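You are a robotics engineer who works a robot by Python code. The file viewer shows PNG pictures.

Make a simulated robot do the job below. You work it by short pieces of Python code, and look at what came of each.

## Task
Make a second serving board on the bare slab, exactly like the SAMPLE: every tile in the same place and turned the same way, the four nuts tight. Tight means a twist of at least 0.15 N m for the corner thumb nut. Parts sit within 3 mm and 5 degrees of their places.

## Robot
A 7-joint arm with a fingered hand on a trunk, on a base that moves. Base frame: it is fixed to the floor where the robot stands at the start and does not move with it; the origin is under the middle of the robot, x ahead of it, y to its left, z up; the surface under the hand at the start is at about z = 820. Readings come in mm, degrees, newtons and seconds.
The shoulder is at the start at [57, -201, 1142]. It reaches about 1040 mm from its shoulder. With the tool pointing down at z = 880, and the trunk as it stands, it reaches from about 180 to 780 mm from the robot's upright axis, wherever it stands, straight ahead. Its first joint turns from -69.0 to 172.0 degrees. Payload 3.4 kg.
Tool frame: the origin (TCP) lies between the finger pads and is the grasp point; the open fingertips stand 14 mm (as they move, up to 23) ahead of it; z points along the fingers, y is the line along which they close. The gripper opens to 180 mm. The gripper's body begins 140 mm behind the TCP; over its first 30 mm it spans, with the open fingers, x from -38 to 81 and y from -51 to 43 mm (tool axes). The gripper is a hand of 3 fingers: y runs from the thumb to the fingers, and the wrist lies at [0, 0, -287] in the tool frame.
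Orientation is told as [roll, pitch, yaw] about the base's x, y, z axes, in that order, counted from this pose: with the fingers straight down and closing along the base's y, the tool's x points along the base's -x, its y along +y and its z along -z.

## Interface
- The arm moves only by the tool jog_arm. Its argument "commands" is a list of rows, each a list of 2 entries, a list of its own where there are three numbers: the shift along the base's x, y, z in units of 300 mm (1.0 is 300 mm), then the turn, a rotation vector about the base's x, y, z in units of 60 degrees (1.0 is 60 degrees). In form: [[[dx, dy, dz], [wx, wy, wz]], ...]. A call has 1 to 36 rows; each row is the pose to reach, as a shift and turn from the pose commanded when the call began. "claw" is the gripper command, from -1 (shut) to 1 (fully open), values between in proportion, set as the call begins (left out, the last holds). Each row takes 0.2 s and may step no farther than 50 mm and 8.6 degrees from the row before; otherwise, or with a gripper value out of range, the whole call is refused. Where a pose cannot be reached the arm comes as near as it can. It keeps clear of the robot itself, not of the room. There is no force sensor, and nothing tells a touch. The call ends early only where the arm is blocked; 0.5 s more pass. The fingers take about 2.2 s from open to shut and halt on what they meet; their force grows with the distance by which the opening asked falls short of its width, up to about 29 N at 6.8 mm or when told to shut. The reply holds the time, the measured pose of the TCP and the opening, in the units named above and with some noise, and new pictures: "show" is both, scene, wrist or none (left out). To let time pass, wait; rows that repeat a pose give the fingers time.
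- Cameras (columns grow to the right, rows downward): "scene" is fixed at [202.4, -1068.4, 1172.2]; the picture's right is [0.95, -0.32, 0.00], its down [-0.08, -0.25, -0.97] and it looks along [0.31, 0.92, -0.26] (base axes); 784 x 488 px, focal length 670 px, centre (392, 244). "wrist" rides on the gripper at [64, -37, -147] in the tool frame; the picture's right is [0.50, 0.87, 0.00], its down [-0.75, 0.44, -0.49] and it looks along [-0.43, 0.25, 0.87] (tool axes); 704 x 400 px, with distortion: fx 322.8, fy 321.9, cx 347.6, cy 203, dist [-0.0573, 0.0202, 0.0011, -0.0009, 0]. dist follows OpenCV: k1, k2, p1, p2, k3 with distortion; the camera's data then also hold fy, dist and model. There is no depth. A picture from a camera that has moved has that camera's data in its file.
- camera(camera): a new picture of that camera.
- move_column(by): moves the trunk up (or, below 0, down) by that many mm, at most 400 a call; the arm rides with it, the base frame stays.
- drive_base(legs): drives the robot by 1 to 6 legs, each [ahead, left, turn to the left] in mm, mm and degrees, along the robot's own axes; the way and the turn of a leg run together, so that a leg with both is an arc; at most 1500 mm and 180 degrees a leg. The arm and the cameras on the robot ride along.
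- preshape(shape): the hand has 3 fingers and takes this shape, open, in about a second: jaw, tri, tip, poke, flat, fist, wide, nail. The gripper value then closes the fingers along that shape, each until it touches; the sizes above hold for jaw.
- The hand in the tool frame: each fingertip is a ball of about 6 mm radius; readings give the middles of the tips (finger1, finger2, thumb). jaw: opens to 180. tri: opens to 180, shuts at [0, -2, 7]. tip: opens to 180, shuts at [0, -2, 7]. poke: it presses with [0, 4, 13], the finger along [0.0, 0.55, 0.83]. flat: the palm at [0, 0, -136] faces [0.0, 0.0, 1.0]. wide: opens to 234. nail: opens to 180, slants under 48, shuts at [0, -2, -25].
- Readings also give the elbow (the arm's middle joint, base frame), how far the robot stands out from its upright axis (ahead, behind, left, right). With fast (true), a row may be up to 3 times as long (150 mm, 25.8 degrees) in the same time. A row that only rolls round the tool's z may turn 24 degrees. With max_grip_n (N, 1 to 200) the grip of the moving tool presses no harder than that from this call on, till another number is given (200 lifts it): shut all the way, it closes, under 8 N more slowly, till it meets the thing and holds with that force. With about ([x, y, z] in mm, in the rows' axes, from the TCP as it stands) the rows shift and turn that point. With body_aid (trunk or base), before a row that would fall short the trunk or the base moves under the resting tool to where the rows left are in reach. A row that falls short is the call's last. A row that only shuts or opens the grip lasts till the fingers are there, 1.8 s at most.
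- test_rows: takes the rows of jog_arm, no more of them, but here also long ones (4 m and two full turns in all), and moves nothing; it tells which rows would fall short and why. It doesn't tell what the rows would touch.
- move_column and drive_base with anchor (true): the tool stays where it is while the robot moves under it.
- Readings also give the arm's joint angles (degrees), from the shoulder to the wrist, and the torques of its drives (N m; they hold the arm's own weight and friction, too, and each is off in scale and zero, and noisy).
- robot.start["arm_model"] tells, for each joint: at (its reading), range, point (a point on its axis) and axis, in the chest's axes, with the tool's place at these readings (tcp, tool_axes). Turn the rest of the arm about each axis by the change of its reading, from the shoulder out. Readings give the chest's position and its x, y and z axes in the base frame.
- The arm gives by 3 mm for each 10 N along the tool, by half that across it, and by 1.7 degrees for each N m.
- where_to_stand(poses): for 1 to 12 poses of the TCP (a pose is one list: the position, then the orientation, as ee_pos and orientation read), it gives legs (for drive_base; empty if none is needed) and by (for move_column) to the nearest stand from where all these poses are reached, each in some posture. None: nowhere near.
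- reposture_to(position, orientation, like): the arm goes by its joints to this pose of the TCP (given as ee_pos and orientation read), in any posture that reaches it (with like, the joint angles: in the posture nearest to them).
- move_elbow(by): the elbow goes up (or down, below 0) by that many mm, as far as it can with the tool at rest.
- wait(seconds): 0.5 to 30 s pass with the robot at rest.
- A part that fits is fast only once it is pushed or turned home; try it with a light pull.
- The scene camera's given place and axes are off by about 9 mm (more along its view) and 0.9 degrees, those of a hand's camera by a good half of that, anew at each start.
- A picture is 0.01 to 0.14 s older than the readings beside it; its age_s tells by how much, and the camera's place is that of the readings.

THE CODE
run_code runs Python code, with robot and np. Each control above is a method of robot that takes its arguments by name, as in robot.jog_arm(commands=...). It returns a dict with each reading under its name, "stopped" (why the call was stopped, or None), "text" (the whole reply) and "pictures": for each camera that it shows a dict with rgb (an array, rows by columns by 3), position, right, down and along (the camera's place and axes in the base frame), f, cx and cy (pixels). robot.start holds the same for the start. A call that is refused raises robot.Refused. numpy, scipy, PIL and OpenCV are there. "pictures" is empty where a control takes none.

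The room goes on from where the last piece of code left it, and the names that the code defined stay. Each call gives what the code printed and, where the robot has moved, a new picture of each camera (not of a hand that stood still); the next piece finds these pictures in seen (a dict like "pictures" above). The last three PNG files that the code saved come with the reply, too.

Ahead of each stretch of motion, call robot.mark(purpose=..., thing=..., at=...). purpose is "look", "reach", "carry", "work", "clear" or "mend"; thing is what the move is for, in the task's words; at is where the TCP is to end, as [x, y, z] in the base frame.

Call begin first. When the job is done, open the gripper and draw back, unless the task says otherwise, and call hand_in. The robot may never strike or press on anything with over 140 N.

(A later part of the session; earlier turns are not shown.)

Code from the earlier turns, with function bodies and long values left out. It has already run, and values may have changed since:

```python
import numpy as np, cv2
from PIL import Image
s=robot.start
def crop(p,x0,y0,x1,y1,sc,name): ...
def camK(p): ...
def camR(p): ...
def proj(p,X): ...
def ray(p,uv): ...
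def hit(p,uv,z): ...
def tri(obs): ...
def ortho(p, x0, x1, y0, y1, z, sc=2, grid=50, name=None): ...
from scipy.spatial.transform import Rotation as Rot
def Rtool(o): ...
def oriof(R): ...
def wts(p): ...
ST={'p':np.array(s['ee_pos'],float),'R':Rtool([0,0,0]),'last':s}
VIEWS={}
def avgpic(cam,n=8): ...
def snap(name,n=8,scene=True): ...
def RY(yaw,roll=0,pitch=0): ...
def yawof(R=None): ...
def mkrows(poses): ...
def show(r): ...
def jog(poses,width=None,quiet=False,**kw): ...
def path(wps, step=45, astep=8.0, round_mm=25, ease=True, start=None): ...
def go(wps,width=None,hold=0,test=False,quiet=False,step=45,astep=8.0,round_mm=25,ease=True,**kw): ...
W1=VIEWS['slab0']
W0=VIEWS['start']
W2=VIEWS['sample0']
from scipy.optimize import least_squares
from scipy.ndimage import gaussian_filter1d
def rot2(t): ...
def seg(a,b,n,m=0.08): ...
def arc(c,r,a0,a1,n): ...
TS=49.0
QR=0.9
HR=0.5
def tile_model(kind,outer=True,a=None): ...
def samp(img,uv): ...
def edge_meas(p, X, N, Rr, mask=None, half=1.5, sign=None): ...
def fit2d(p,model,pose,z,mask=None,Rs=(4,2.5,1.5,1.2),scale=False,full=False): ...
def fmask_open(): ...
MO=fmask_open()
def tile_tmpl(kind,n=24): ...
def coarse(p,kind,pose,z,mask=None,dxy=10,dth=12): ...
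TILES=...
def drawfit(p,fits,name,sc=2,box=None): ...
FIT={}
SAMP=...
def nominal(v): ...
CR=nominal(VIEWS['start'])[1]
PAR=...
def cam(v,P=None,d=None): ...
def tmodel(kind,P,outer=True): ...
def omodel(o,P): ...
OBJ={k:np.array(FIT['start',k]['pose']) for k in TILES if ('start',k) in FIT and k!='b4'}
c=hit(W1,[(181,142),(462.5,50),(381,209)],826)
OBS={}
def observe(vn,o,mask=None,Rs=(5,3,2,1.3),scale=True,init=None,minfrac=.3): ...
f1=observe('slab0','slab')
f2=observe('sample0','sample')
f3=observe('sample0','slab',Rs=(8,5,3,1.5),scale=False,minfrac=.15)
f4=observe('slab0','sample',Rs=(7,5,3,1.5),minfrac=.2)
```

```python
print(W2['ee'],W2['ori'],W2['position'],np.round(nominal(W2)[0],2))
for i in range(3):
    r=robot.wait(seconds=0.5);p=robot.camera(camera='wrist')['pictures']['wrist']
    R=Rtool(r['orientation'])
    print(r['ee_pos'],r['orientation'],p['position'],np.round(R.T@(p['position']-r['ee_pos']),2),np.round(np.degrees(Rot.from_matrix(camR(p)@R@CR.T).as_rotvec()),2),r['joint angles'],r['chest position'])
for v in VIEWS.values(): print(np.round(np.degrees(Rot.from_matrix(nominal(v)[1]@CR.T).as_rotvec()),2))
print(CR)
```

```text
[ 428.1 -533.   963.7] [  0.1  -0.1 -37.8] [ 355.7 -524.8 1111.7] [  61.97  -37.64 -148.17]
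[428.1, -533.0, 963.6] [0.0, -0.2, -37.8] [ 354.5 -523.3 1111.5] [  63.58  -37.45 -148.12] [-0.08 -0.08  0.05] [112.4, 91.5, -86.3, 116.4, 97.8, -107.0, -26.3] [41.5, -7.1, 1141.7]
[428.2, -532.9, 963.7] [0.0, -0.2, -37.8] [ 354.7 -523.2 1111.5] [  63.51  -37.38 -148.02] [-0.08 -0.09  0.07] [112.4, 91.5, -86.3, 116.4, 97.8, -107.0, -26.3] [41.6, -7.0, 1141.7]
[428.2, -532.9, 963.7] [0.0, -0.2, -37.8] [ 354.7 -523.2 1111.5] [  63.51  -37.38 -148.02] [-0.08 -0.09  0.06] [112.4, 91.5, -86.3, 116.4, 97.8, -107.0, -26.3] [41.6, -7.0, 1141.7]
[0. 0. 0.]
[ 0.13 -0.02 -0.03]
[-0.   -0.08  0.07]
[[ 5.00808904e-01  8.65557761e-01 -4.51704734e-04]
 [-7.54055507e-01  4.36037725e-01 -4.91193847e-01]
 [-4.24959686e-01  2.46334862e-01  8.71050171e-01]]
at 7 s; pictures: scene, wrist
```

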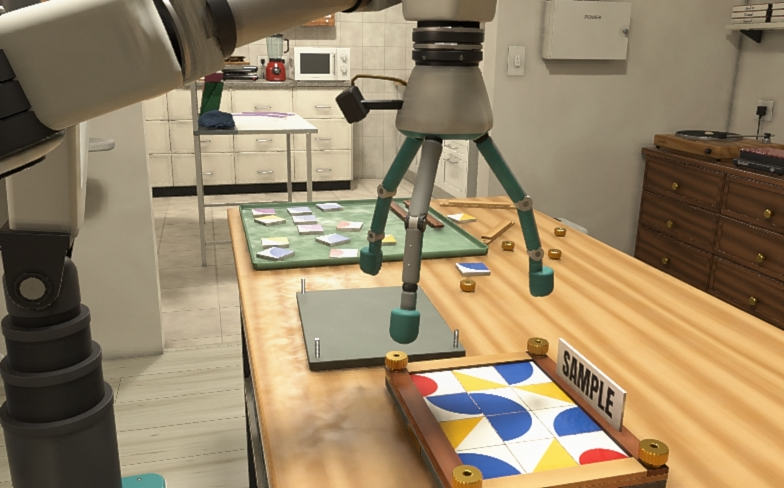

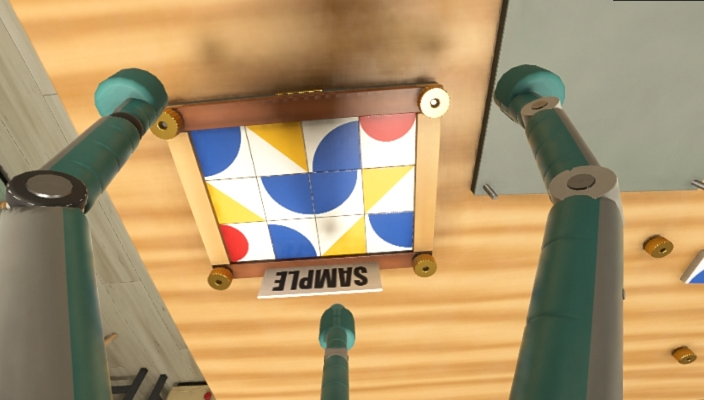

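```python
ST['last']=r;W2=snap('sample0',16)
CT=np.array([63.7,-37.3,-147.2])
a_=np.radians(30);cr=np.array([np.sin(a_),np.cos(a_),0]);al=np.array([-.4256,.2457,.8709]);al-=cr*(al@cr);al/=np.linalg.norm(al)
CR=np.array([cr,np.cross(al,cr),al]);print(CR)
def toolpose(v):
    R1=Rtool(v['ori']);R2=camR(v).T@CR
    R=Rot.from_matrix([R1,R2]).mean().as_matrix()
    return .85*v['ee']+.15*(v['position']-R@CT),R
def cam(v,P=None,d=None):
    P=P or PAR
    if 'tp' not in v: v['tp']=toolpose(v)
    t,R=v['tp'];q=dict(v)
    if d is None: d=v.get('d',np.zeros(6))
    R=Rot.from_rotvec(np.radians(d[3:])).as_matrix()@R;t=t+d[:3]
    q['position']=t+R@(CT+np.array([P['cx'],P['cy'],P['cz']]))
    q['right'],q['down'],q['along']=Rot.from_rotvec(np.radians([P['ca'],P['cb'],P['cc']])).as_matrix()@CR@R.T
    q['tcp']=t;q['Rt']=R
    return q
def observe(vn,o,mask=None,Rs=(5,3,2,1.3),scale=True,init=None,minfrac=.3,quiet=False,keep=True):
    p=cam(VIEWS[vn]);M,N,z=omodel(o,PAR)
    f=fit2d(p,(M,N),OBJ[o] if init is None else init,z,VIEWS[vn].get('mask',MO) if mask is None else mask,Rs=Rs,scale=scale)
    if f is None or f['n']<minfrac*f['N']:
        if not quiet: print(vn,o,'failed')
        OBS.pop((vn,o),None);return None
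    if not quiet: print(vn,o,np.round(f['pose'],2),'sc',round(f['scale'],4),f['n'],f['N'],round(f['rms'],2))
    if keep: OBS[vn,o]=f
    return f
PRI=dict(cx=(0,3.5),cy=(0,3.5),cz=(0,3.5),ca=(0,.4),cb=(0,.4),cc=(0,.4))
def BA(free=None,sp=.5,sa=.08,verbose=True,keys=None):
    keys=list(OBS) if keys is None else keys
    pn=[k for k in PAR if free is None or k in free];vs=sorted({k[0] for k in keys});os_=sorted({k[1] for k in keys})
    x0=np.r_[[PAR[k] for k in pn],np.concatenate([VIEWS[v].get('d',np.zeros(6)) for v in vs]),np.concatenate([OBJ[o] for o in os_])]
    und={}
    for k in keys:
        f=OBS[k];K,d=camK(VIEWS[k[0]]);g=f['good']
        n=cv2.undistortPointsIter(f['uv'][g].reshape(-1,1,2),K,d,None,None,(3,50,1e-9)).reshape(-1,2);und[k]=np.c_[n,np.ones(len(n))]
    def unpack(x):
        P=dict(PAR);P.update(zip(pn,x[:len(pn)]));i=len(pn)
        D={v:x[i+6*j:i+6*j+6] for j,v in enumerate(vs)};i+=6*len(vs)
        O={o:x[i+3*j:i+3*j+3] for j,o in enumerate(os_)};return P,D,O
    def res(x,detail=False):
        P,D,O=unpack(x);C={v:cam(VIEWS[v],P,D[v]) for v in vs};Mo={o:omodel(o,P) for o in os_};out=[];det={}
        for k in keys:
            v,o=k;g=OBS[k]['good'];M,N,z=Mo[o];c=C[v];r=und[k]@np.array([c['right'],c['down'],c['along']])
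            zz=z[g] if np.ndim(z) else z
            t=(zz-c['position'][2])/r[:,2];X=c['position'][:2]+r[:,:2]*t[:,None]
            e=(((X-O[o][:2])@rot2(O[o][2])-M[g])*N[g]).sum(1);det[k]=e
            out.append(e/(t/322)/.25*min(1,np.sqrt(16/len(e))))
        if detail: return det
        for v in vs: out.append(D[v]/np.r_[[sp]*3,[sa]*3])
        out.append([(P[k]-PRI[k][0])/PRI[k][1] if k in PRI else (P[k]-PAR[k])/30 for k in pn])
        out.append(np.concatenate([(O[o]-OBJ[o])/200 for o in os_]))
        return np.concatenate(out)
    sol=least_squares(res,x0,loss='soft_l1',f_scale=2.,x_scale='jac',max_nfev=25)
    P,D,O=unpack(sol.x);cov=np.linalg.pinv(sol.jac.T@sol.jac);sd=np.sqrt(np.diag(cov))
    PAR.update({k:float(P[k]) for k in pn})
    for v in vs: VIEWS[v]['d']=D[v].copy()
    for o in os_: OBJ[o]=O[o].copy()
    if verbose:
        print(' '.join(f"{k}={PAR[k]:.2f}±{s_:.2f}" for k,s_ in zip(pn,sd)))
        for v in vs: print(v,np.round(D[v],2))
        det=res(sol.x,True);print('rms',np.sqrt(np.mean(np.concatenate(list(det.values()))**2)).round(3),'cost',round(sol.cost,1))
    return sol
OBS.pop(('sample0','slab'))
PAR['TS']=49.;observe('sample0','sample',init=[500,-580.5,-3.2])
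for k,uv in (('n1',(169.8,74.8)),('n2',(250.3,220.3)),('n3',(200,227.7)),('n4',(252.3,290.3))): OBJ[k]=np.r_[hit(W0,uv,832)[:2],0]
OBJ['slab']=np.array([446.7,-295.2,-6.15]);OBJ['sample']=np.array([500,-580.5,-3.2])
sol=BA()
for it in range(2):
    for k in list(OBS): observe(*k,Rs=(2.,1.3),quiet=True,minfrac=.2)
    sol=BA()
print({k:np.round(v,1) for k,v in OBJ.items()})
```

```text
[[ 0.5         0.8660254   0.        ]
 [-0.75423259  0.43545639 -0.49143762]
 [-0.42559746  0.24571881  0.87091278]]
sample0 sample [ 497.99 -579.19   -3.25] sc 1.0071 115 160 0.32
cx=1.89±2.95 cy=2.13±3.16 cz=0.31±3.43 ca=-0.12±0.09 cb=-0.23±0.16 cc=-0.75±0.21 TS=47.92±0.19 QR=0.91±0.00 HR=0.50±0.00 pitch=48.48±0.29 zt=826.37±3.75 zy=829.40±3.83 zs=825.08±22.23 zsamp=842.42±3.80 SL=239.20±15.90 SW=189.42±12.59 nr=12.00±30.00 zn=832.00±30.00
sample0 [ 0.3   0.11  0.57 -0.04 -0.01  0.05]
slab0 [-0.55 -0.28 -0.57  0.03 -0.01 -0.03]
start [ 0.2   0.16 -0.01  0.    0.04 -0.04]
rms 0.257 cost 92.1
cx=3.96±3.19 cy=0.51±3.01 cz=0.19±3.42 ca=-0.16±0.10 cb=-0.37±0.16 cc=-0.81±0.21 TS=47.89±0.20 QR=0.91±0.00 HR=0.49±0.00 pitch=48.03±0.29 zt=826.20±3.78 zy=830.41±3.88 zs=825.13±22.22 zsamp=843.88±3.82 SL=239.22±15.89 SW=189.51±12.59 nr=12.00±30.00 zn=832.00±30.00
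sample0 [ 0.26  0.26  0.48 -0.02 -0.02  0.04]
slab0 [-0.47 -0.52 -0.71  0.01  0.01 -0.04]
start [ 0.18  0.22  0.14  0.01  0.03 -0.02]
rms 0.251 cost 93.2
cx=3.97±3.20 cy=0.51±3.01 cz=0.16±3.42 ca=-0.16±0.10 cb=-0.39±0.16 cc=-0.81±0.21 TS=47.89±0.20 QR=0.91±0.00 HR=0.49±0.00 pitch=48.03±0.29 zt=826.22±3.78 zy=830.56±3.88 zs=825.18±22.22 zsamp=843.86±3.82 SL=239.24±15.90 SW=189.56±12.60 nr=12.00±30.00 zn=832.00±30.00
sample0 [ 0.26  0.25  0.48 -0.02 -0.02  0.05]
slab0 [-0.47 -0.51 -0.7   0.01  0.01 -0.04]
start [ 0.18  0.21  0.15  0.01  0.03 -0.02]
rms 0.249 cost 92.0
{'b1': array([ 668.1, -111.7,   -9.8]), 'r1': array([477.5,  12.7, 162.9]), 'y1': array([569.4,  83.8, -96.9]), 'b2': array([481.2, 109.9, -66.5]), 'r2': array([538.3, 199.8, 155.3]), 'p1': array([456. , 195.2,  -5.9]), 'b3': array([459.8, 275.2,  -6. ]), 'b5': array([537.6, 376.8, 188.7]), 'p2': array([386.4, 359.2,  -3.3]), 'y2': array([373.9, 119.6,  -4.9]), 'y3': array([794.2, 217.1, -78.7]), 'b6': array([363.5,  48.2, -48.6]), 'slab': array([ 440.5, -289.7,   -7. ]), 'sample': array([ 489. , -570.9,   -3.9]), 'n1': array([ 631.9, -198.7,    0. ]), 'n2': array([796.6, -14.9,   0. ]), 'n3': array([854.8, -85.2,   0. ]), 'n4': array([947.2,  48.3,   0. ])}
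at 7 s; pictures: none, as the robot has not moved
```

```python
S2=avgpic('scene',16)
ims=[cv2.resize(S2['rgb'][y:y+64,x:x+48],None,fx=10,fy=10,interpolation=cv2.INTER_CUBIC) for x,y in ((348,218),(382,286),(517,240))]
Image.fromarray(np.hstack(ims)).save('a.png')
ims=[cv2.resize(W2['rgb'][y:y+100,x:x+100],None,fx=5,fy=5,interpolation=cv2.INTER_CUBIC) for x,y in ((85,55),(288,290),(480,55))]
Image.fromarray(np.hstack(ims)).save('b.png')
c=cam(W2)
def tproj(c,Xt): return proj(c,np.asarray(Xt,float)@c['Rt'].T+c['tcp'])
for rr in (96,101,106):
  for z in (-12,7):
    print(rr,z,np.round(tproj(c,[[0,-rr,z],[-rr*.866,rr/2,z],[rr*.866,rr/2,z]]),1).tolist())
print(proj(S2,W2['tips']@c['Rt'].T+c['tcp']), np.linalg.norm(W2['tips']@c['Rt'].T+c['tcp']-S2['position'],axis=1))
```

```text
96 -12 [[139.8, 108.6], [344.1, 336.9], [536.9, 103.9]]
96 7 [[162.1, 99.2], [344.0, 313.6], [515.8, 95.1]]
101 -12 [[127.8, 102.9], [344.2, 342.1], [548.4, 97.9]]
101 7 [[151.6, 94.0], [344.1, 318.6], [525.9, 89.7]]
106 -12 [[115.6, 97.0], [344.3, 347.0], [560.1, 91.8]]
106 7 [[140.9, 88.8], [344.2, 323.5], [536.2, 84.2]]
[[375.09135585 279.50076379]
 [538.28676217 298.03013766]
 [408.26755017 344.88096851]] [686.8836649  650.56253875 533.90792677]
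at 7 s; pictures: a.png, b.png
```

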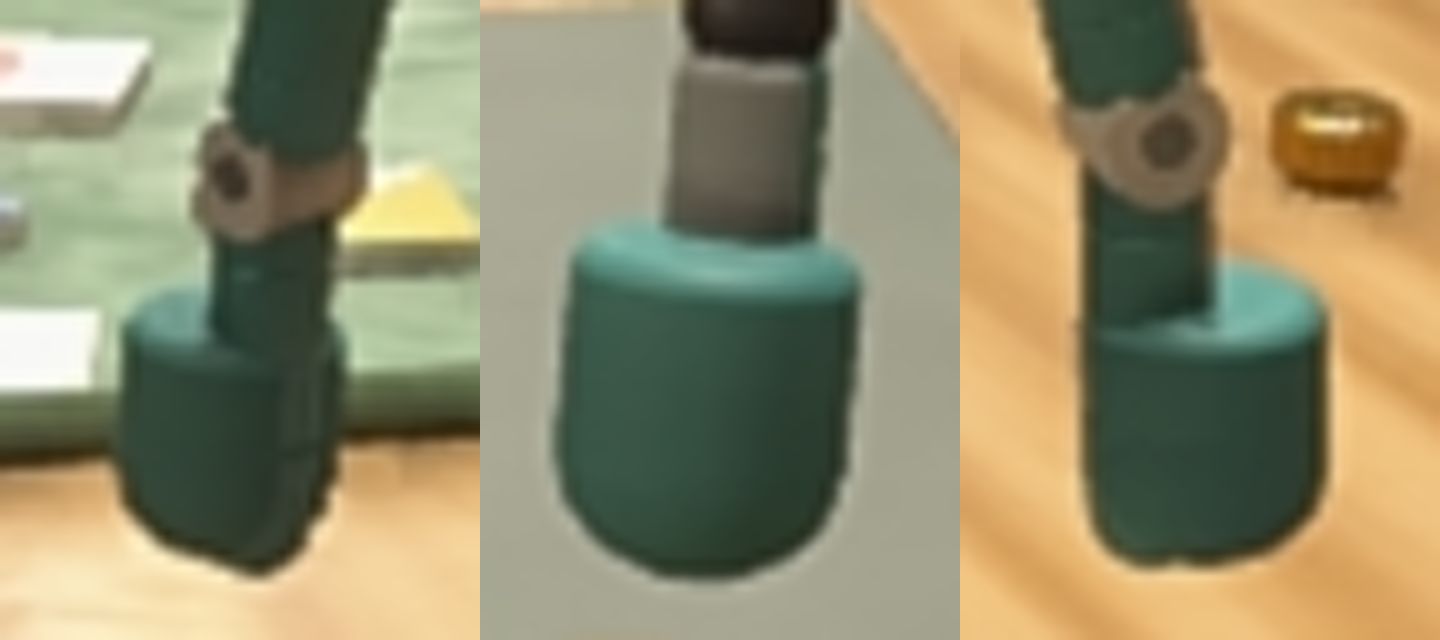

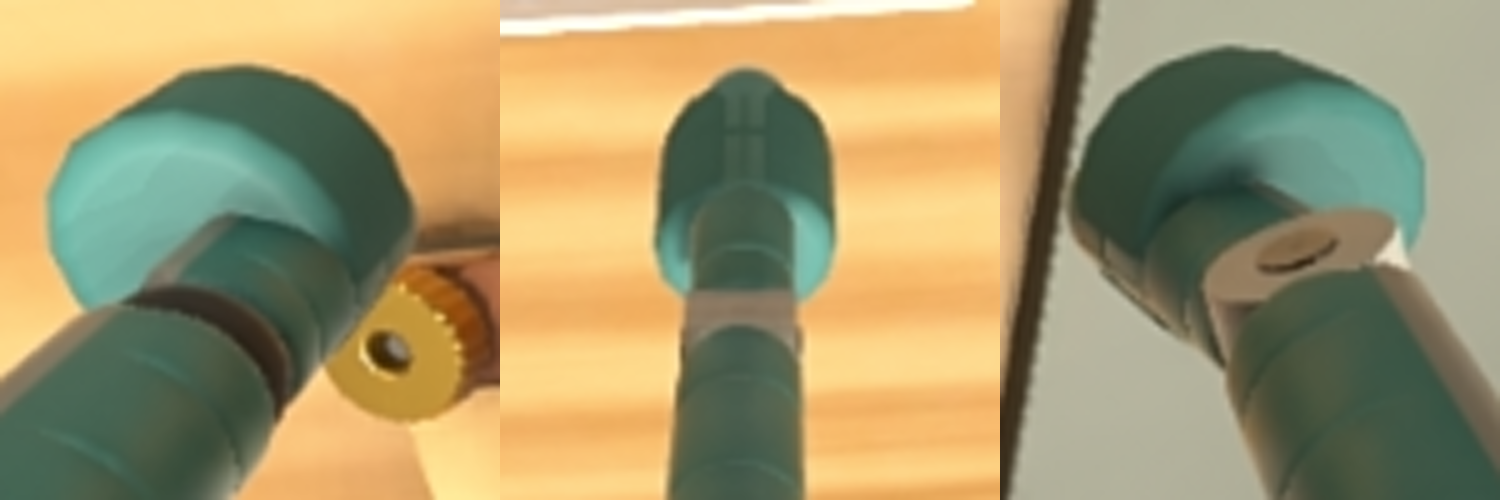

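```python
def toB(p,B):
    q=rot2(-B[2])@(np.array(p[:2])-B[:2]);return [float(q[0]),float(q[1]),float(p[2])]
def testpath(B,wps,y0=None):
    # wps: (x,y,z,yaw) in world; emulate the stand B
    poses=[(np.array(toB(w,B)),RY(w[3]-B[2])) for w in wps]
    r=robot.test_rows(commands=mkrows(poses));return r['text'].split('\n')[0]
slabpts=[(440,-290,900,0),(365,-175,850,0),(347,-385,850,0),(510,-405,850,0),(530,-195,850,0),(440,-290,900,0)]
near=[(440,-100,900,0),(363,48,835,0),(374,120,835,0),(385,283,835,0),(465,355,835,0),(538,377,835,0),(538,377,900,0),(600,100,900,0),(794,217,835,0)]
far=[(620,-195,835,0),(845,-83,835,0),(935,48,835,0),(935,48,880,0),(820,95,835,0),(875,328,835,0),(875,328,880,0),(675,255,835,0)]
for B in [(0,150,0),(0,220,0),(0,200,15),(20,220,20),(30,200,30),(0,150,30)]:
    B=np.array(B,float);print(B,'NEAR',testpath(B,slabpts+near)[:330])
for B in [(30,200,30),(60,180,35),(50,170,45),(30,170,60),(80,150,45)]:
    B=np.array(B,float);print(B,'FAR',testpath(B,slabpts+far)[:330])
```

```text
[  0. 150.   0.] NEAR would fall short: row 2, 3, 8, 9, 15 (row 2: joint 4 at its end (1 is at the shoulder); short by 32.0 mm and 0.0 degrees; the last pose is in reach with the trunk moved by -100.0 mm; with body_aid the robot looks for a place from which the rows are in reach)
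[  0. 220.   0.] NEAR would fall short: row 8, 9, 10, 15 (row 8: joint 4 at its end (1 is at the shoulder); short by 102.0 mm and 0.0 degrees; the last pose is in reach with the trunk moved by -50.0 mm; with body_aid the robot looks for a place from which the rows are in reach)
[  0. 200.  15.] NEAR would fall short: row 2, 3, 8, 9, 10, 11, 12, 13, 14, 15 (row 2: joint 4 at its end (1 is at the shoulder); short by 42.0 mm and 0.0 degrees; another posture of the arm reaches the last pose; with body_aid the robot looks for a place from which the rows are in reach)
[ 20. 220.  20.] NEAR would fall short: row 2, 3, 7, 8, 9, 10, 11, 12, 13, 15 (row 2: joint 4 at its end (1 is at the shoulder); short by 45.0 mm and 0.0 degrees; another posture of the arm reaches the last pose; with body_aid the robot looks for a place from which the rows are in reach)
[ 30. 200.  30.] NEAR would fall short: row 2, 3, 4, 7, 8, 9, 10, 11, 12, 13, 14 (row 2: joint 2, 4 at its end (1 is at the shoulder); short by 66.0 mm and 0.0 degrees; another posture of the arm reaches the last pose; with body_aid the robot looks for a place from which the rows are in reach)
[  0. 150.  30.] NEAR would fall short: row 2, 3, 7, 8, 9, 10, 11, 12, 13 (row 2: joint 4 at its end (1 is at the shoulder); short by 86.0 mm and 0.0 degrees; another posture of the arm reaches the last pose; with body_aid the robot looks for a place from which the rows are in reach)
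[ 30. 200.  30.] FAR would fall short: row 2, 3, 4 (row 2: joint 2, 4 at its end (1 is at the shoulder); short by 66.0 mm and 0.0 degrees; another posture of the arm reaches the last pose; with body_aid the robot looks for a place from which the rows are in reach)
[ 60. 180.  35.] FAR would fall short: row 1, 2, 3, 4, 6 (row 1: joint 2, 6 at its end (1 is at the shoulder); short by 27.0 mm and 0.0 degrees; another posture of the arm reaches the last pose; with body_aid the robot looks for a place from which the rows are in reach)
[ 50. 170.  45.] FAR would fall short: row 1, 2, 3, 4, 5, 6, 7 (row 1: joint 2, 6 at its end (1 is at the shoulder); short by 123.0 mm and 1.0 degrees; another posture of the arm reaches the last pose; with body_aid the robot looks for a place from which the rows are in reach)
[ 30. 170.  60.] FAR would fall short: row 1, 2, 3, 4, 5, 6, 7, 8 (row 1: joint 2, 4, 6 at its end (1 is at the shoulder); short by 271.0 mm and 9.0 degrees; another posture of the arm reaches the last pose; with body_aid the robot looks for a place from which the rows are in reach)
[ 80. 150.  45.] FAR would fall short: row 1, 2, 3, 4, 5, 6, 7 (row 1: joint 2, 4, 6 at its end (1 is at the shoulder); short by 140.0 mm and 2.0 degrees; another posture of the arm reaches the last pose; with body_aid the robot looks for a place from which the rows are in reach)
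at 7 s; pictures: scene, wrist
```

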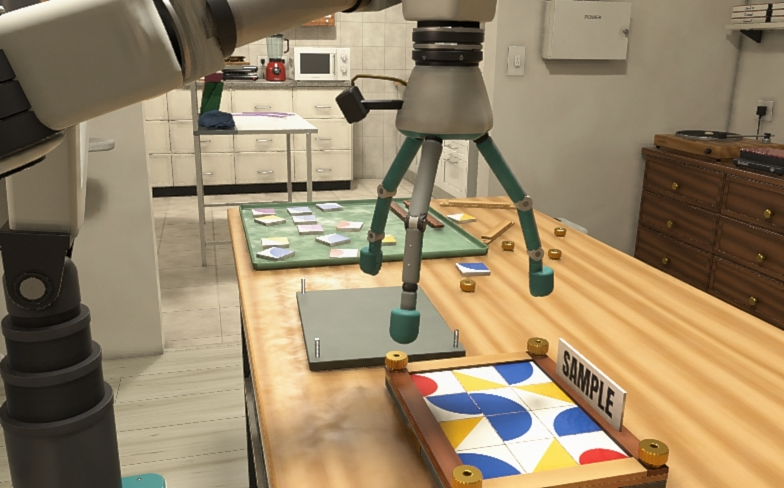

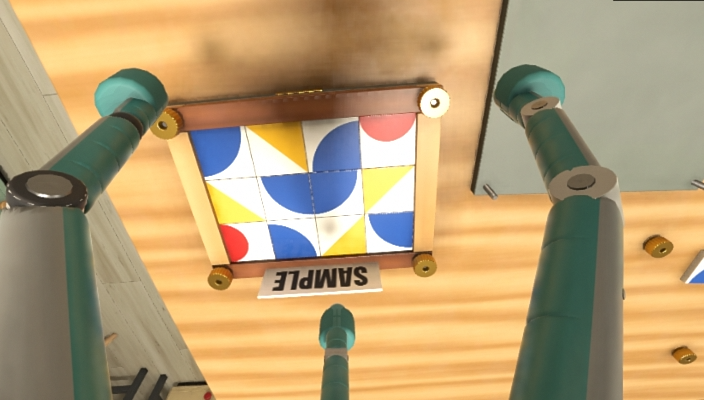

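```python
AM=s['arm_model'];AT=np.array(AM['at']);PT=np.array(AM['point']);AX=np.array(AM['axis']);AX/=np.linalg.norm(AX,axis=1,keepdims=True);RG=np.array(AM['range'])
def fk(q,full=False):
    R=np.eye(3);t=np.zeros(3);P=[];A=[]
    for i in range(7):
        P.append(R@PT[i]+t);A.append(R@AX[i])
        Ri=Rot.from_rotvec(AX[i]*np.radians(q[i]-AT[i])).as_matrix();t=t+R@(PT[i]-Ri@PT[i]);R=R@Ri
    p=R@np.array(AM['tcp'])+t;Rt=R@np.array(AM['tool_axes']).T
    return (p,Rt,np.array(P),np.array(A)) if full else (p,Rt)
L=ST['last'];Rc=np.array(L['chest axes']).T;pc=np.array(L['chest position'])
p,Rt=fk(L['joint angles']);print(Rc@p+pc,L['ee_pos'],oriof(Rc@Rt))
for q4 in (2,10,20,30,45,60,90,120,130,140,144):
    q=AT.copy();q[3]=q4;p,Rt,P,A=fk(q,True);w=p-287*Rt[:,2];print(q4,round(np.linalg.norm(w-PT[1])),end='; ')
def ik(pw,Rw,q0,pc,Rc,it=60,mid=0.0):
    pt=Rc.T@(pw-pc);Rg=Rc.T@Rw;q=np.array(q0,float)
    for k in range(it):
        p,Rt,P,A=fk(q,True);e=np.r_[(pt-p)/300,Rot.from_matrix(Rg@Rt.T).as_rotvec()]
        J=np.vstack([np.cross(A,p-P).T/300,A.T]);Ji=J.T@np.linalg.inv(J@J.T+1e-3*np.eye(6))
        lo=np.maximum(0,20-(q-RG[:,0]));hi=np.maximum(0,20-(RG[:,1]-q));g=np.radians(lo-hi)*.3;g[6]=0
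        dq=Ji@e+(np.eye(7)-Ji@J)@g*(k<it-10);dq*=min(1,.3/(abs(dq).max()+1e-9));q=q+np.degrees(dq);q[:6]=np.clip(q[:6],RG[:6,0],RG[:6,1])
    p,Rt=fk(q);return q,np.linalg.norm(p-pt)
print()
def chestfor(B,dz=0):
    Rz=Rot.from_euler('z',B[2],degrees=True).as_matrix()
    return Rz@(np.array([41.4,-2.2,1143.5+dz]))+[B[0],B[1],0],Rz@np.array(s['chest axes']).T
def report(B,dz,pts):
    pc,Rc=chestfor(B,dz);q=np.array([110,50,-75,110,105,-100,0.]);print('stand',B,dz,'shoulder',np.round(Rc@PT[1]+pc))
    for w in pts:
        q,e=ik(np.array(w[:3],float),RY(w[3]),q,pc,Rc);p,Rt,P,A=fk(q,True)
        print('  ',w[:3],np.round(q).astype(int),round(e),'margin',round(np.minimum(q-RG[:,0],RG[:,1]-q)[:6].min()),'elbow',np.round(Rc@P[3]+pc))
report((-60,200,0),0,slabpts+near)
```

```text
[ 425.70078126 -531.12335694  967.82869914] [428.2, -532.9, 963.7] [ 2.93143689e-02 -3.34312414e-01 -3.77102281e+01]
2 745; 10 751; 20 754; 30 751; 45 735; 60 707; 90 616; 120 483; 130 430; 140 375; 144 352; 
stand (-60, 200, 0) 0 shoulder [  -3.   -0. 1142.]
   (440, -290, 900) [ 98  82 -84 111  93 -96 -61] 0 margin 19 elbow [  84. -376. 1146.]
   (365, -175, 850) [ 93  85 -87 135  89 -90 -40] 0 margin 9 elbow [  60. -381. 1139.]
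   (347, -385, 850) [ 93  98 -87 113  90 -89 -74] 0 margin 26 elbow [ -21. -386. 1145.]
   (510, -405, 850) [ 94  72 -86  80  89 -90 -82] 0 margin 25 elbow [ 145. -357. 1135.]
   (530, -195, 850) [ 94  65 -86 103  89 -91 -52] 0 margin 24 elbow [ 189. -335. 1133.]
   (440, -290, 900) [ 99  82 -85 111  93 -96 -61] 0 margin 19 elbow [  84. -376. 1147.]
   (440, -100, 900) [100  68 -86 126  95 -95 -32] 0 margin 18 elbow [ 168. -346. 1153.]
   (363, 48, 835) [ 94  56 -91 142  86 -89  -4] 0 margin 2 elbow [ 240. -300. 1128.]
   (374, 120, 835) [ 94  43 -90 137  86 -90   4] 0 margin 7 elbow [ 298. -241. 1124.]
   (385, 283, 835) [ 94  18 -90 121  87 -91  14] 0 margin 23 elbow [ 373.  -85. 1121.]
   (465, 355, 835) [ 94   5 -90  98  87 -90   3] 0 margin 25 elbow [ 382.   -4. 1123.]
   (538, 377, 835) [ 95  -2 -90  78  88 -90 -10] 0 margin 21 elbow [ 380.   44. 1125.]
   (538, 377, 900) [ 99  -2 -86  78  91 -94 -10] 0 margin 21 elbow [ 380.   45. 1160.]
   (600, 100, 900) [ 99  30 -86  92  92 -95 -28] 0 margin 20 elbow [ 346. -165. 1155.]
   (794, 217, 835) [ 96  -9 -92  23  90 -86 -58] 60 margin 14 elbow [ 371.   93. 1131.]
at 7 s; pictures: none, as the robot has not moved
```

```python
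for q4 in (2,10,20,30,45,60,90,120,130,140,144):
    q=np.array([94,50,-90,q4,-90,90,0.]);p,Rt,P,A=fk(q,True);w=p-287*Rt[:,2];print(q4,round(np.linalg.norm(w-PT[1])),end='; ')
print()
def report(B,dz,pts,q=None,brief=False):
    pc,Rc=chestfor(B,dz);q=np.array([110,50,-75,110,105,-100,0.] if q is None else q,float);print('stand',B,dz,'shoulder',np.round(Rc@PT[1]+pc))
    out=[]
    for w in pts:
        q,e=ik(np.array(w[:3],float),RY(w[3]),q,pc,Rc);p,Rt,P,A=fk(q,True)
        mg=np.minimum(q-RG[:,0],RG[:,1]-q)[:6]
        if brief: out.append(f"{w[:2]}:{'E%d'%e if e>2 else 'j%d/%d'%(mg.argmin()+1,mg.min())}")
        else: print('  ',w[:3],np.round(q).astype(int),round(e),'margin',round(mg.min()),'elbow',np.round(Rc@P[3]+pc))
    if brief: print('  '+' '.join(out))
QF=[100,60,-85,100,-85,95,0]
report((0,220,15),0,slabpts+near+far,QF)
for P_ in ([[200,-200,835,0,0,0]],[[100,-200,835,0,0,0]],[[150,0,835,0,0,0],[150,200,835,0,0,0]],[[120,100,835,0,0,0],[500,377,835,0,0,0]]):
    print(P_,wts(P_))
```

```text
2 743; 10 740; 20 731; 30 716; 45 685; 60 641; 90 522; 120 368; 130 311; 140 251; 144 227; 
stand (0, 220, 15) 0 shoulder [ 107.   41. 1142.]
   (440, -290, 900) [ 95 112 -82 100 -88  96  93] 0 margin 19 elbow [  89. -344. 1151.]
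   (365, -175, 850) [ 94 118 -89 126 -90  88 112] 0 margin 18 elbow [  49. -341. 1151.]
   (347, -385, 850) [ 94 127 -90  97 -89  87  75] 0 margin 20 elbow [  -5. -328. 1152.]
   (510, -405, 850) [ 94 102 -89  71 -89  89  74] 0 margin 26 elbow [ 159. -341. 1145.]
   (530, -195, 850) [ 94  96 -88  98 -90  89 107] 0 margin 26 elbow [ 201. -333. 1143.]
   (440, -290, 900) [ 94 112 -81 100 -88  95  93] 0 margin 20 elbow [  89. -344. 1153.]
   (440, -100, 900) [ 93  99 -79 121 -86  96 127] 0 margin 19 elbow [ 177. -338. 1150.]
   (363, 48, 835) [ 88  82 -85 139 -93  89 162] 0 margin 5 elbow [ 286. -300. 1132.]
   (374, 120, 835) [ 89  66 -85 135 -94  91 174] 0 margin 9 elbow [ 374. -237. 1118.]
   (385, 283, 835) [ 90  35 -85 120 -95  93 189] 0 margin 22 elbow [ 477.  -61. 1104.]
   (465, 355, 835) [ 91  26 -85 100 -95  93 178] 0 margin 22 elbow [ 4.890e+02 -1.000e+00  1.107e+03]
   (538, 377, 835) [ 92  22 -85  85 -95  92 167] 0 margin 23 elbow [ 491.   23. 1111.]
   (538, 377, 900) [ 99  22 -86  84 -89  95 167] 0 margin 20 elbow [ 492.   25. 1155.]
   (600, 100, 900) [100  58 -87  95 -88  95 142] 0 margin 20 elbow [ 409. -199. 1154.]
   (794, 217, 835) [ 95  22 -89  34 -92  89 117] 0 margin 26 elbow [ 492.   26. 1130.]
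   (620, -195, 835) [ 93  83 -89  80 -90  88 102] 0 margin 27 elbow [ 280. -304. 1137.]
   (845, -83, 835) [ 96  27 -87   2 -93  88  72] 54 margin 0 elbow [ 490.   -4. 1134.]
   (935, 48, 835) [ 99  -1 -79   2 -99  83  62] 310 margin 0 elbow [ 469.  175. 1162.]
   (935, 48, 880) [  90   20  -10   19 -164   99   86] 81 margin 0 elbow [ 491.   12. 1127.]
   (820, 95, 835) [  82   26  -38   34 -136  101  101] 0 margin 14 elbow [ 483.  -17. 1076.]
   (875, 328, 835) [  96   -1    9    2 -164   90  102] 151 margin 0 elbow [ 479.  142. 1167.]
   (875, 328, 880) [  99   -1    9    2 -164   93  102] 151 margin 0 elbow [ 477.  140. 1189.]
   (675, 255, 835) [ 95  33 -89  70 -92  89 142] 0 margin 26 elbow [ 483.  -46. 1128.]
[[200, -200, 835, 0, 0, 0]] legs: [] by: 200.0
[[100, -200, 835, 0, 0, 0]] legs: [[-75.0, 0.0, 0.0]] by: 200.0
[[150, 0, 835, 0, 0, 0], [150, 200, 835, 0, 0, 0]] legs: [] by: 100.0
[[120, 100, 835, 0, 0, 0], [500, 377, 835, 0, 0, 0]] legs: [[0.0, 375.0, 0.0]] by: 200.0
at 7 s; pictures: scene, wrist
```

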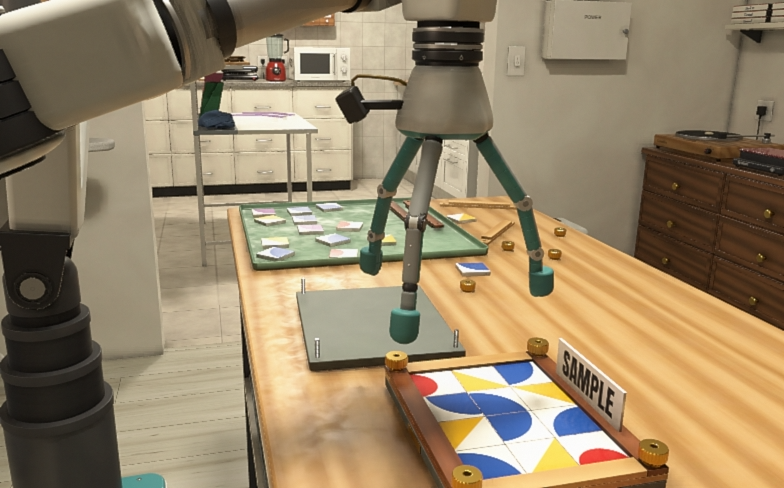

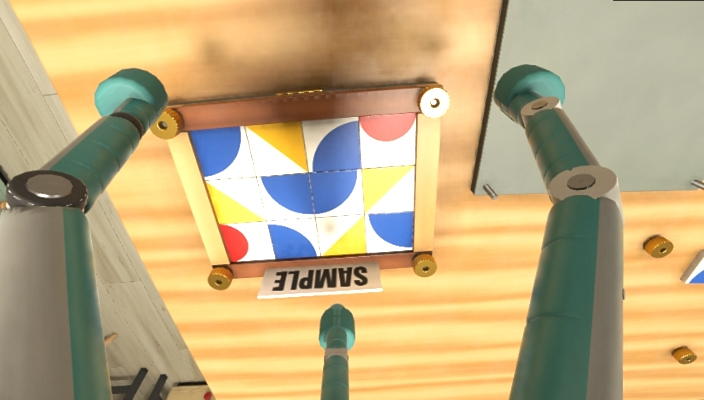

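```python
_=ortho(cam(VIEWS['start']),310,610,-60,430,829,2.8,50,'a.png')
_=ortho(cam(VIEWS['slab0']),310,610,-60,430,829,2.8,50,'b.png')
B0=np.zeros(3)
pl=[(440,-290,900,0),(449,-218,850,0),(443,-266,850,0),(432,-362,850,0),(497,-224,850,0),(440,-100,900,0),(363,48,835,0),(374,120,835,0),(385,283,835,0),(385,283,900,0),(481,110,835,0),(569,84,835,0),(668,-112,835,0)]
print(testpath(B0,pl));report(B0,0,pl,brief=True)
```

```text
every row is in reach
stand [0. 0. 0.] 0 shoulder [  57. -200. 1142.]
  (440, -290):j4/7 (449, -218):j4/6 (443, -266):j4/6 (432, -362):j4/9 (497, -224):j4/15 (440, -100):j4/7 (363, 48):j4/6 (374, 120):j4/17 (385, 283):j2/10 (385, 283):j2/10 (481, 110):j6/27 (569, 84):j6/27 (668, -112):j6/27
at 7 s; pictures: scene, wrist, a.png, b.png
```

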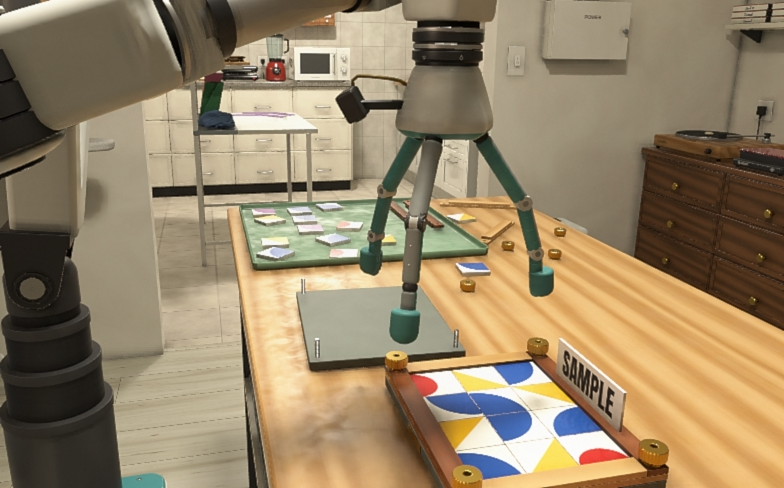

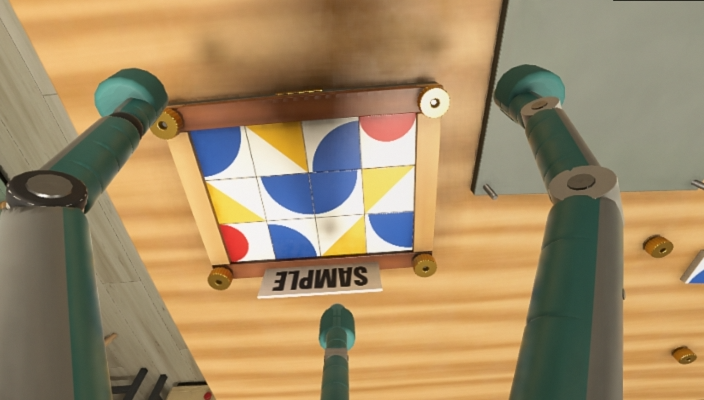

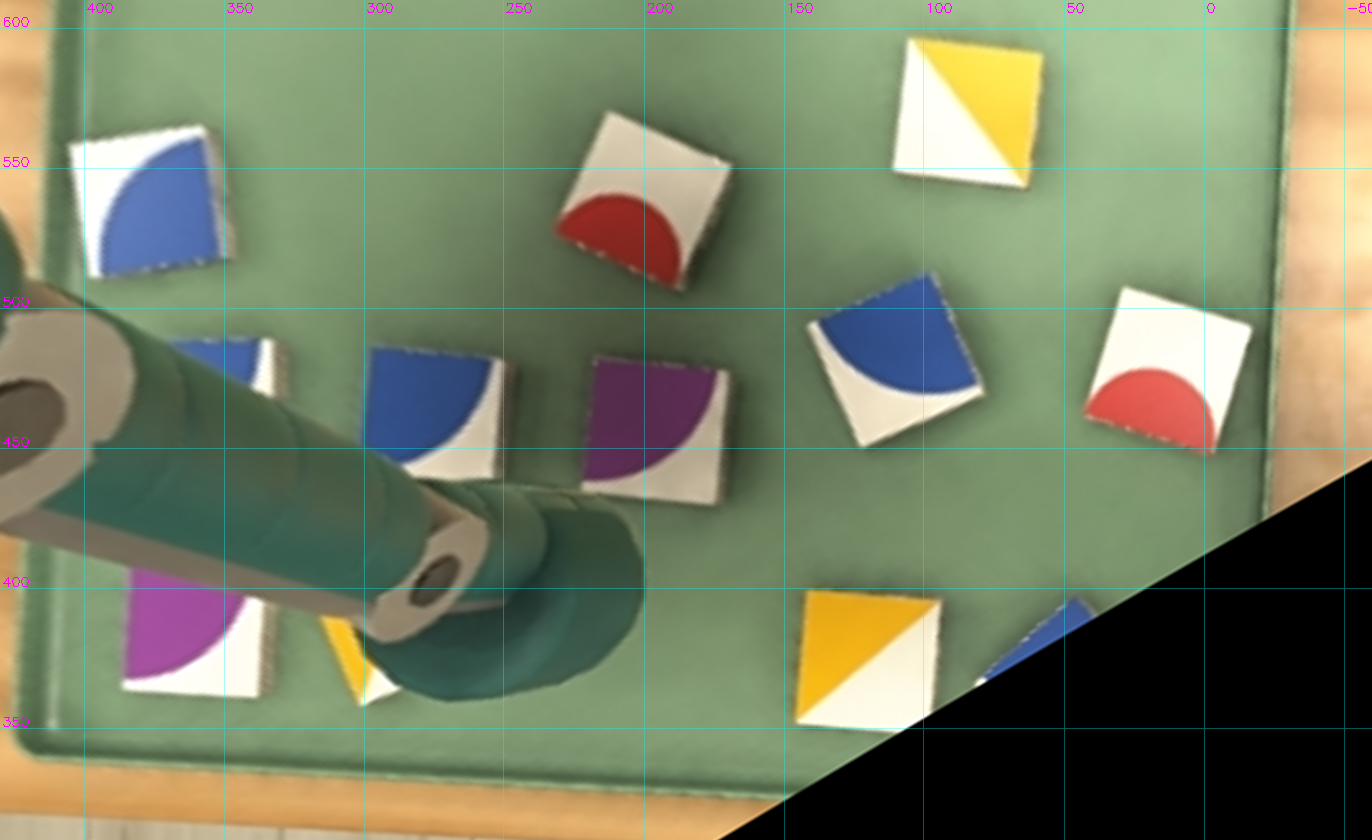

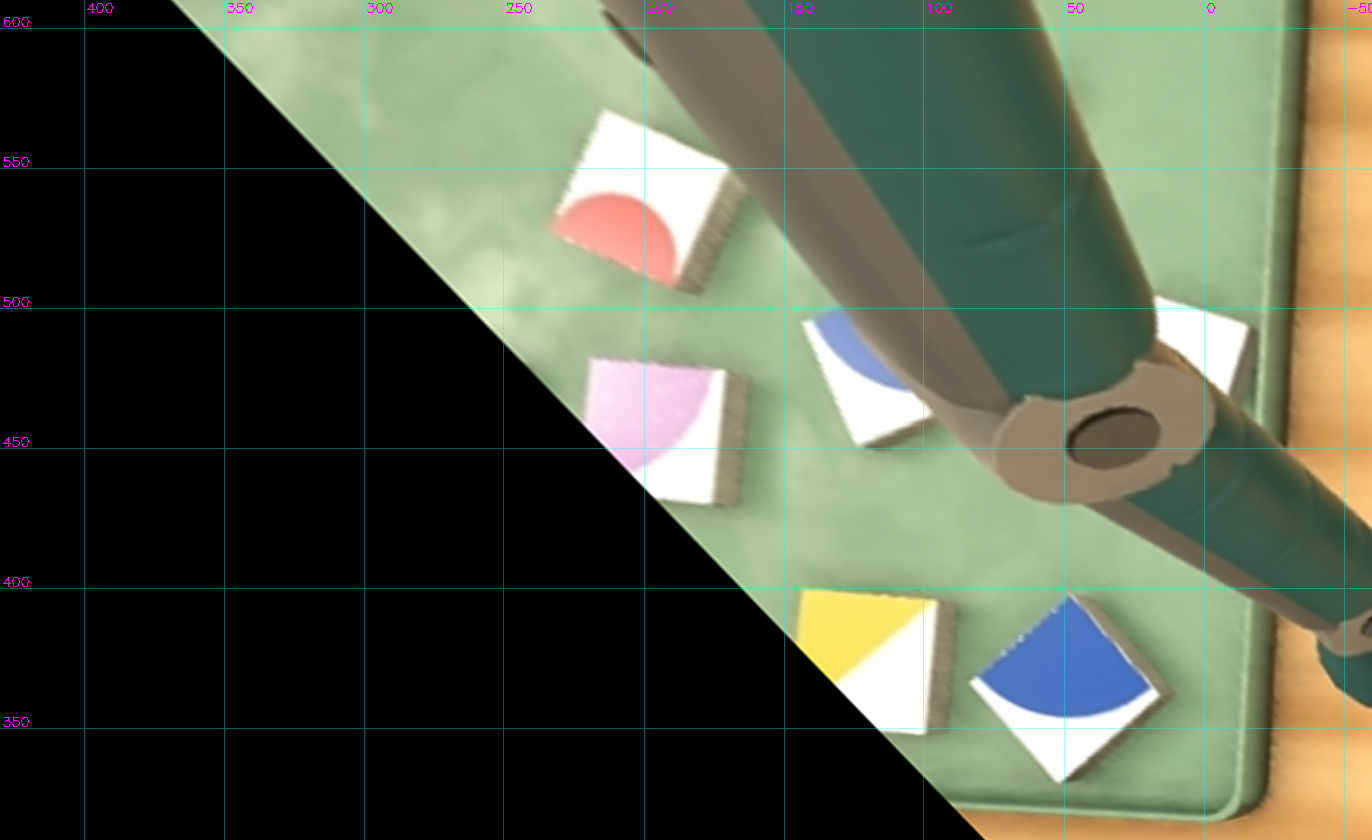

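```python
wp=[([490,-250,930],35),([481,110,905],113.5)]
go(wp,test=True)
robot.mark(purpose='reach',thing='blue tile',at=[481,110,837])
r=go(wp,width=68,hold=1)
v=snap('h_b2',12);Image.fromarray(cv2.resize(v['rgb'],None,fx=2,fy=2,interpolation=cv2.INTER_CUBIC)).save('a.png')
```

```text
20 every row is in reach
t 12.4 ee [479.0, 112.1, 906.2] ori [-0.1, -0.2, 113.4] err [-2.   2.1  1.2] w 67.3 stop None
   tips [[33.6, 19.0, 6.8], [-34.3, 19.9, 7.0], [-0.6, -40.5, 7.5]] q [104.7, 12.5, -89.1, 111.8, 97.6, -89.6, -104.0] tau [22.05, 2.71, 7.24, 0.1, -0.63, 0.13, 0.03]
at 12 s; pictures: scene, wrist, a.png
```

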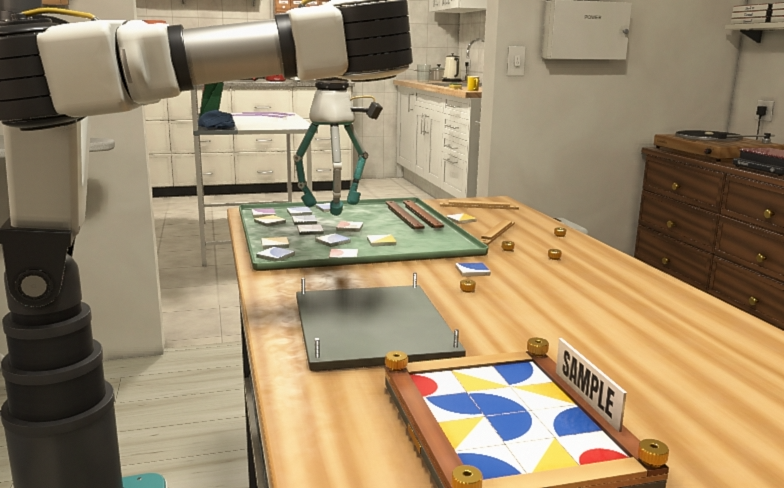

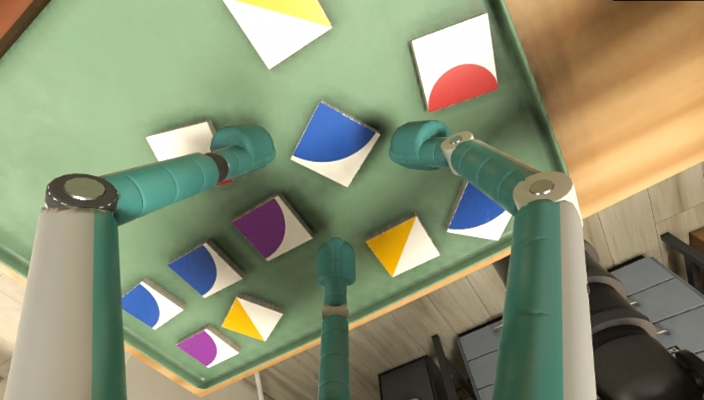

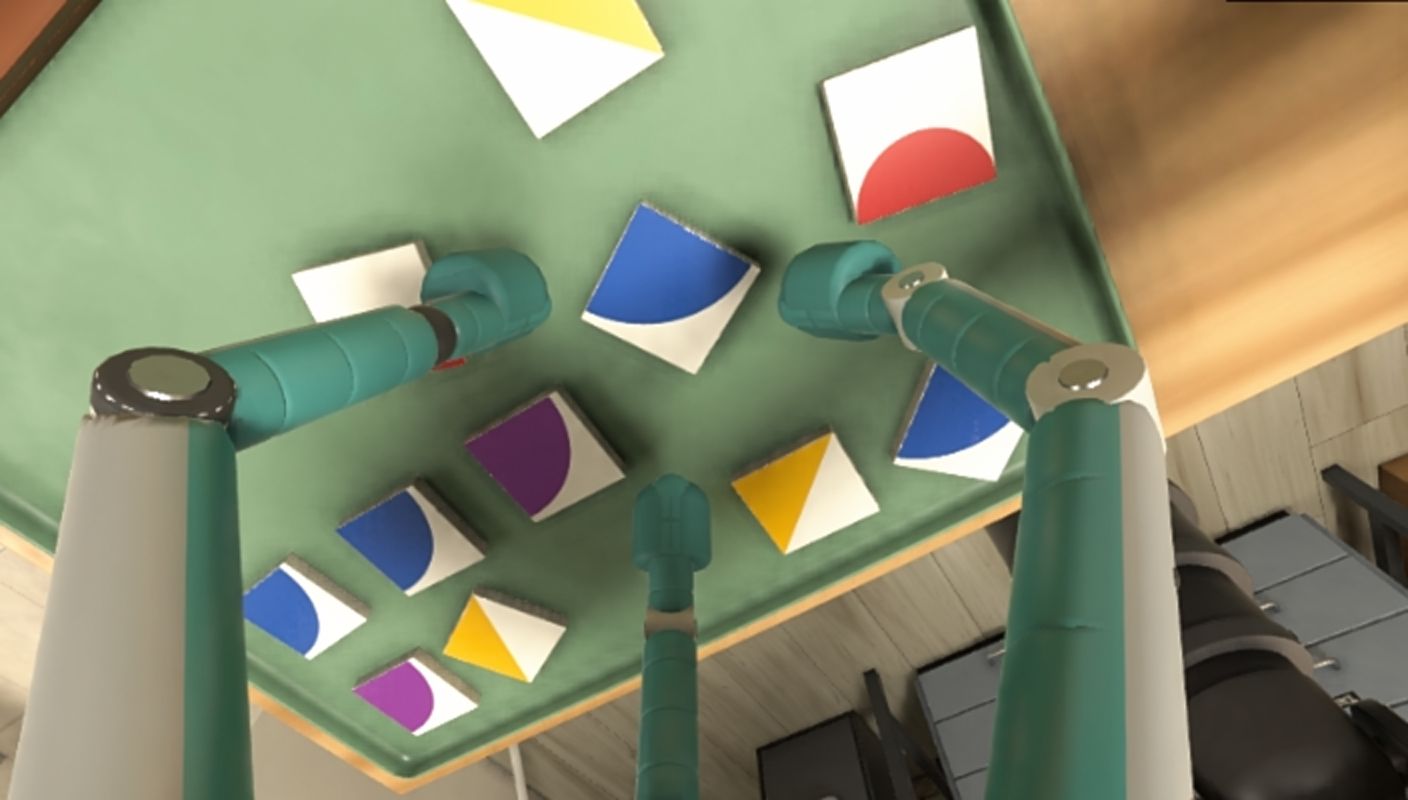

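```python
def fmask(v):
    hsv=cv2.cvtColor(v['rgb'],cv2.COLOR_RGB2HSV).astype(int)
    m=((hsv[...,0]>=76)&(hsv[...,0]<=96)&(hsv[...,1]>70)).astype(np.uint8)
    m=cv2.morphologyEx(m,cv2.MORPH_OPEN,np.ones((4,4),np.uint8))
    m=cv2.morphologyEx(m,cv2.MORPH_CLOSE,cv2.getStructuringElement(cv2.MORPH_ELLIPSE,(21,21)))
    m=cv2.dilate(m,np.ones((9,9),np.uint8))
    cv2.fillPoly(m,[np.array([(42,172),(122,172),(128,400),(0,400)]),np.array([(512,170),(580,168),(602,400),(494,400)])],1)
    return m>0
v=VIEWS['h_b2'];v['mask']=fmask(v)
c=cam(v)
for k,ini in (('b4',[465,355,-5]),('y4',[385,285,25])):
    cc,scr=coarse(c,k[0],ini,830,dxy=16,dth=30);OBJ[k]=cc;print(k,cc,scr)
fs=[]
for k in ['b2','r1','y1','p1','b3','b4','y4','p2','y2','b6']:
    cc,scr=coarse(c,k[0],OBJ[k],830,dxy=14,dth=2) if k not in('y1',) else (OBJ[k]+(cc0-OBJ['b2']),1)
    if k=='b2': cc0=cc
    fs.append(observe('h_b2',k,init=cc,Rs=(3,2,1.3)))
drawfit(v,fs,'a.png')
sol=BA()
for it in range(2):
    for k in list(OBS): observe(*k,Rs=(2.,1.3),quiet=True,minfrac=.2)
    sol=BA()
print({k:np.round(v,1) for k,v in OBJ.items()})
for vn in ('sample0','h_b2'):
    print(tproj(cam(VIEWS[vn]),VIEWS[vn]['tips']).round(1).tolist())
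crop(VIEWS['h_b2'],310,225,360,275,14,'b.png')
```

```text
b4 [463.5 364.5   1. ] 0.9597043
y4 [389. 297.  23.] 0.7527072
h_b2 b2 [481.06 117.53 -66.46] sc 0.9939 47 50 0.21
h_b2 r1 [477.41  19.78 162.81] sc 1.0054 49 50 0.11
h_b2 y1 [569.81  91.51 -96.84] sc 1.0088 31 48 0.04
h_b2 p1 [455.49 203.31  -5.84] sc 0.9993 50 50 0.22
h_b2 b3 [459.76 283.49  -5.79] sc 0.9935 49 50 0.17
h_b2 b4 [464.46 363.81   1.29] sc 1.0068 42 50 0.18
h_b2 y4 [389.59 296.45  24.07] sc 1.0082 48 48 0.12
h_b2 p2 [386.35 367.68  -2.9 ] sc 1.0122 50 50 0.29
h_b2 y2 [373.44 126.91  -5.05] sc 1.0073 48 48 0.11
h_b2 b6 [362.89  55.14 -48.67] sc 0.9884 32 50 0.13
cx=6.28±0.55 cy=3.90±0.57 cz=0.12±3.42 ca=-0.06±0.06 cb=-0.53±0.08 cc=-0.63±0.10 TS=47.67±0.11 QR=0.91±0.00 HR=0.50±0.00 pitch=48.06±0.15 zt=828.10±3.53 zy=832.67±3.51 zs=825.32±22.21 zsamp=843.74±3.55 SL=239.34±15.90 SW=189.71±12.60 nr=12.00±30.00 zn=832.00±30.00
h_b2 [-0.   -0.06 -0.03  0.01  0.03  0.  ]
sample0 [ 0.04  0.22  0.27 -0.01  0.01  0.04]
slab0 [-0.03 -0.4  -0.52  0.02  0.02 -0.04]
start [-0.02  0.22  0.24 -0.01 -0.   -0.02]
rms 0.254 cost 180.9
cx=6.25±0.55 cy=3.91±0.57 cz=0.06±3.42 ca=-0.06±0.06 cb=-0.53±0.08 cc=-0.63±0.10 TS=47.67±0.11 QR=0.91±0.00 HR=0.50±0.00 pitch=48.08±0.15 zt=828.09±3.53 zy=832.78±3.50 zs=825.40±22.21 zsamp=843.72±3.54 SL=239.33±15.89 SW=189.85±12.61 nr=12.00±30.00 zn=832.00±30.00
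h_b2 [ 0.   -0.06 -0.01  0.01  0.03 -0.  ]
sample0 [ 0.04  0.2   0.26 -0.01  0.01  0.04]
slab0 [-0.02 -0.37 -0.51  0.02  0.03 -0.03]
start [-0.02  0.21  0.21 -0.    0.   -0.02]
rms 0.253 cost 178.9
cx=6.25±0.55 cy=3.91±0.57 cz=0.06±3.42 ca=-0.06±0.06 cb=-0.53±0.08 cc=-0.63±0.10 TS=47.67±0.11 QR=0.91±0.00 HR=0.50±0.00 pitch=48.08±0.15 zt=828.09±3.53 zy=832.78±3.50 zs=825.45±22.21 zsamp=843.72±3.54 SL=239.30±15.89 SW=189.97±12.62 nr=12.00±30.00 zn=832.00±30.00
h_b2 [ 0.   -0.06 -0.01  0.01  0.03 -0.  ]
sample0 [ 0.04  0.2   0.26 -0.01  0.01  0.04]
slab0 [-0.02 -0.37 -0.51  0.02  0.03 -0.03]
start [-0.02  0.22  0.21 -0.    0.   -0.02]
rms 0.251 cost 176.8
{'b1': array([ 666. , -106.6,   -9.6]), 'r1': array([475.5,  16.6, 163.1]), 'y1': array([566.7,  88. , -96.6]), 'b2': array([478.9, 113.5, -66.2]), 'r2': array([535.4, 203.2, 155.6]), 'p1': array([453.2, 198.4,  -5.6]), 'b3': array([457. , 278.1,  -5.7]), 'b5': array([534. , 379.8, 189. ]), 'p2': array([383.6, 361.5,  -2.8]), 'y2': array([371.9, 122.4,  -4.8]), 'y3': array([790.9, 221.9, -78.5]), 'b6': array([361.9,  50.9, -48.5]), 'slab': array([ 440. , -284.9,   -6.8]), 'sample': array([ 489.8, -566.3,   -3.6]), 'n1': array([ 631.9, -198.7,    0. ]), 'n2': array([796.6, -14.9,   0. ]), 'n3': array([854.8, -85.2,   0. ]), 'n4': array([947.2,  48.3,   0. ]), 'b4': array([461.3, 357.7,   1.5]), 'y4': array([387.2, 290.8,  24.2])}
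[[506.0, 98.0], [337.6, 312.3], [151.8, 98.4]]
[[397.8, 152.7], [335.0, 247.3], [262.2, 153.3]]
at 12 s; pictures: a.png, b.png
```

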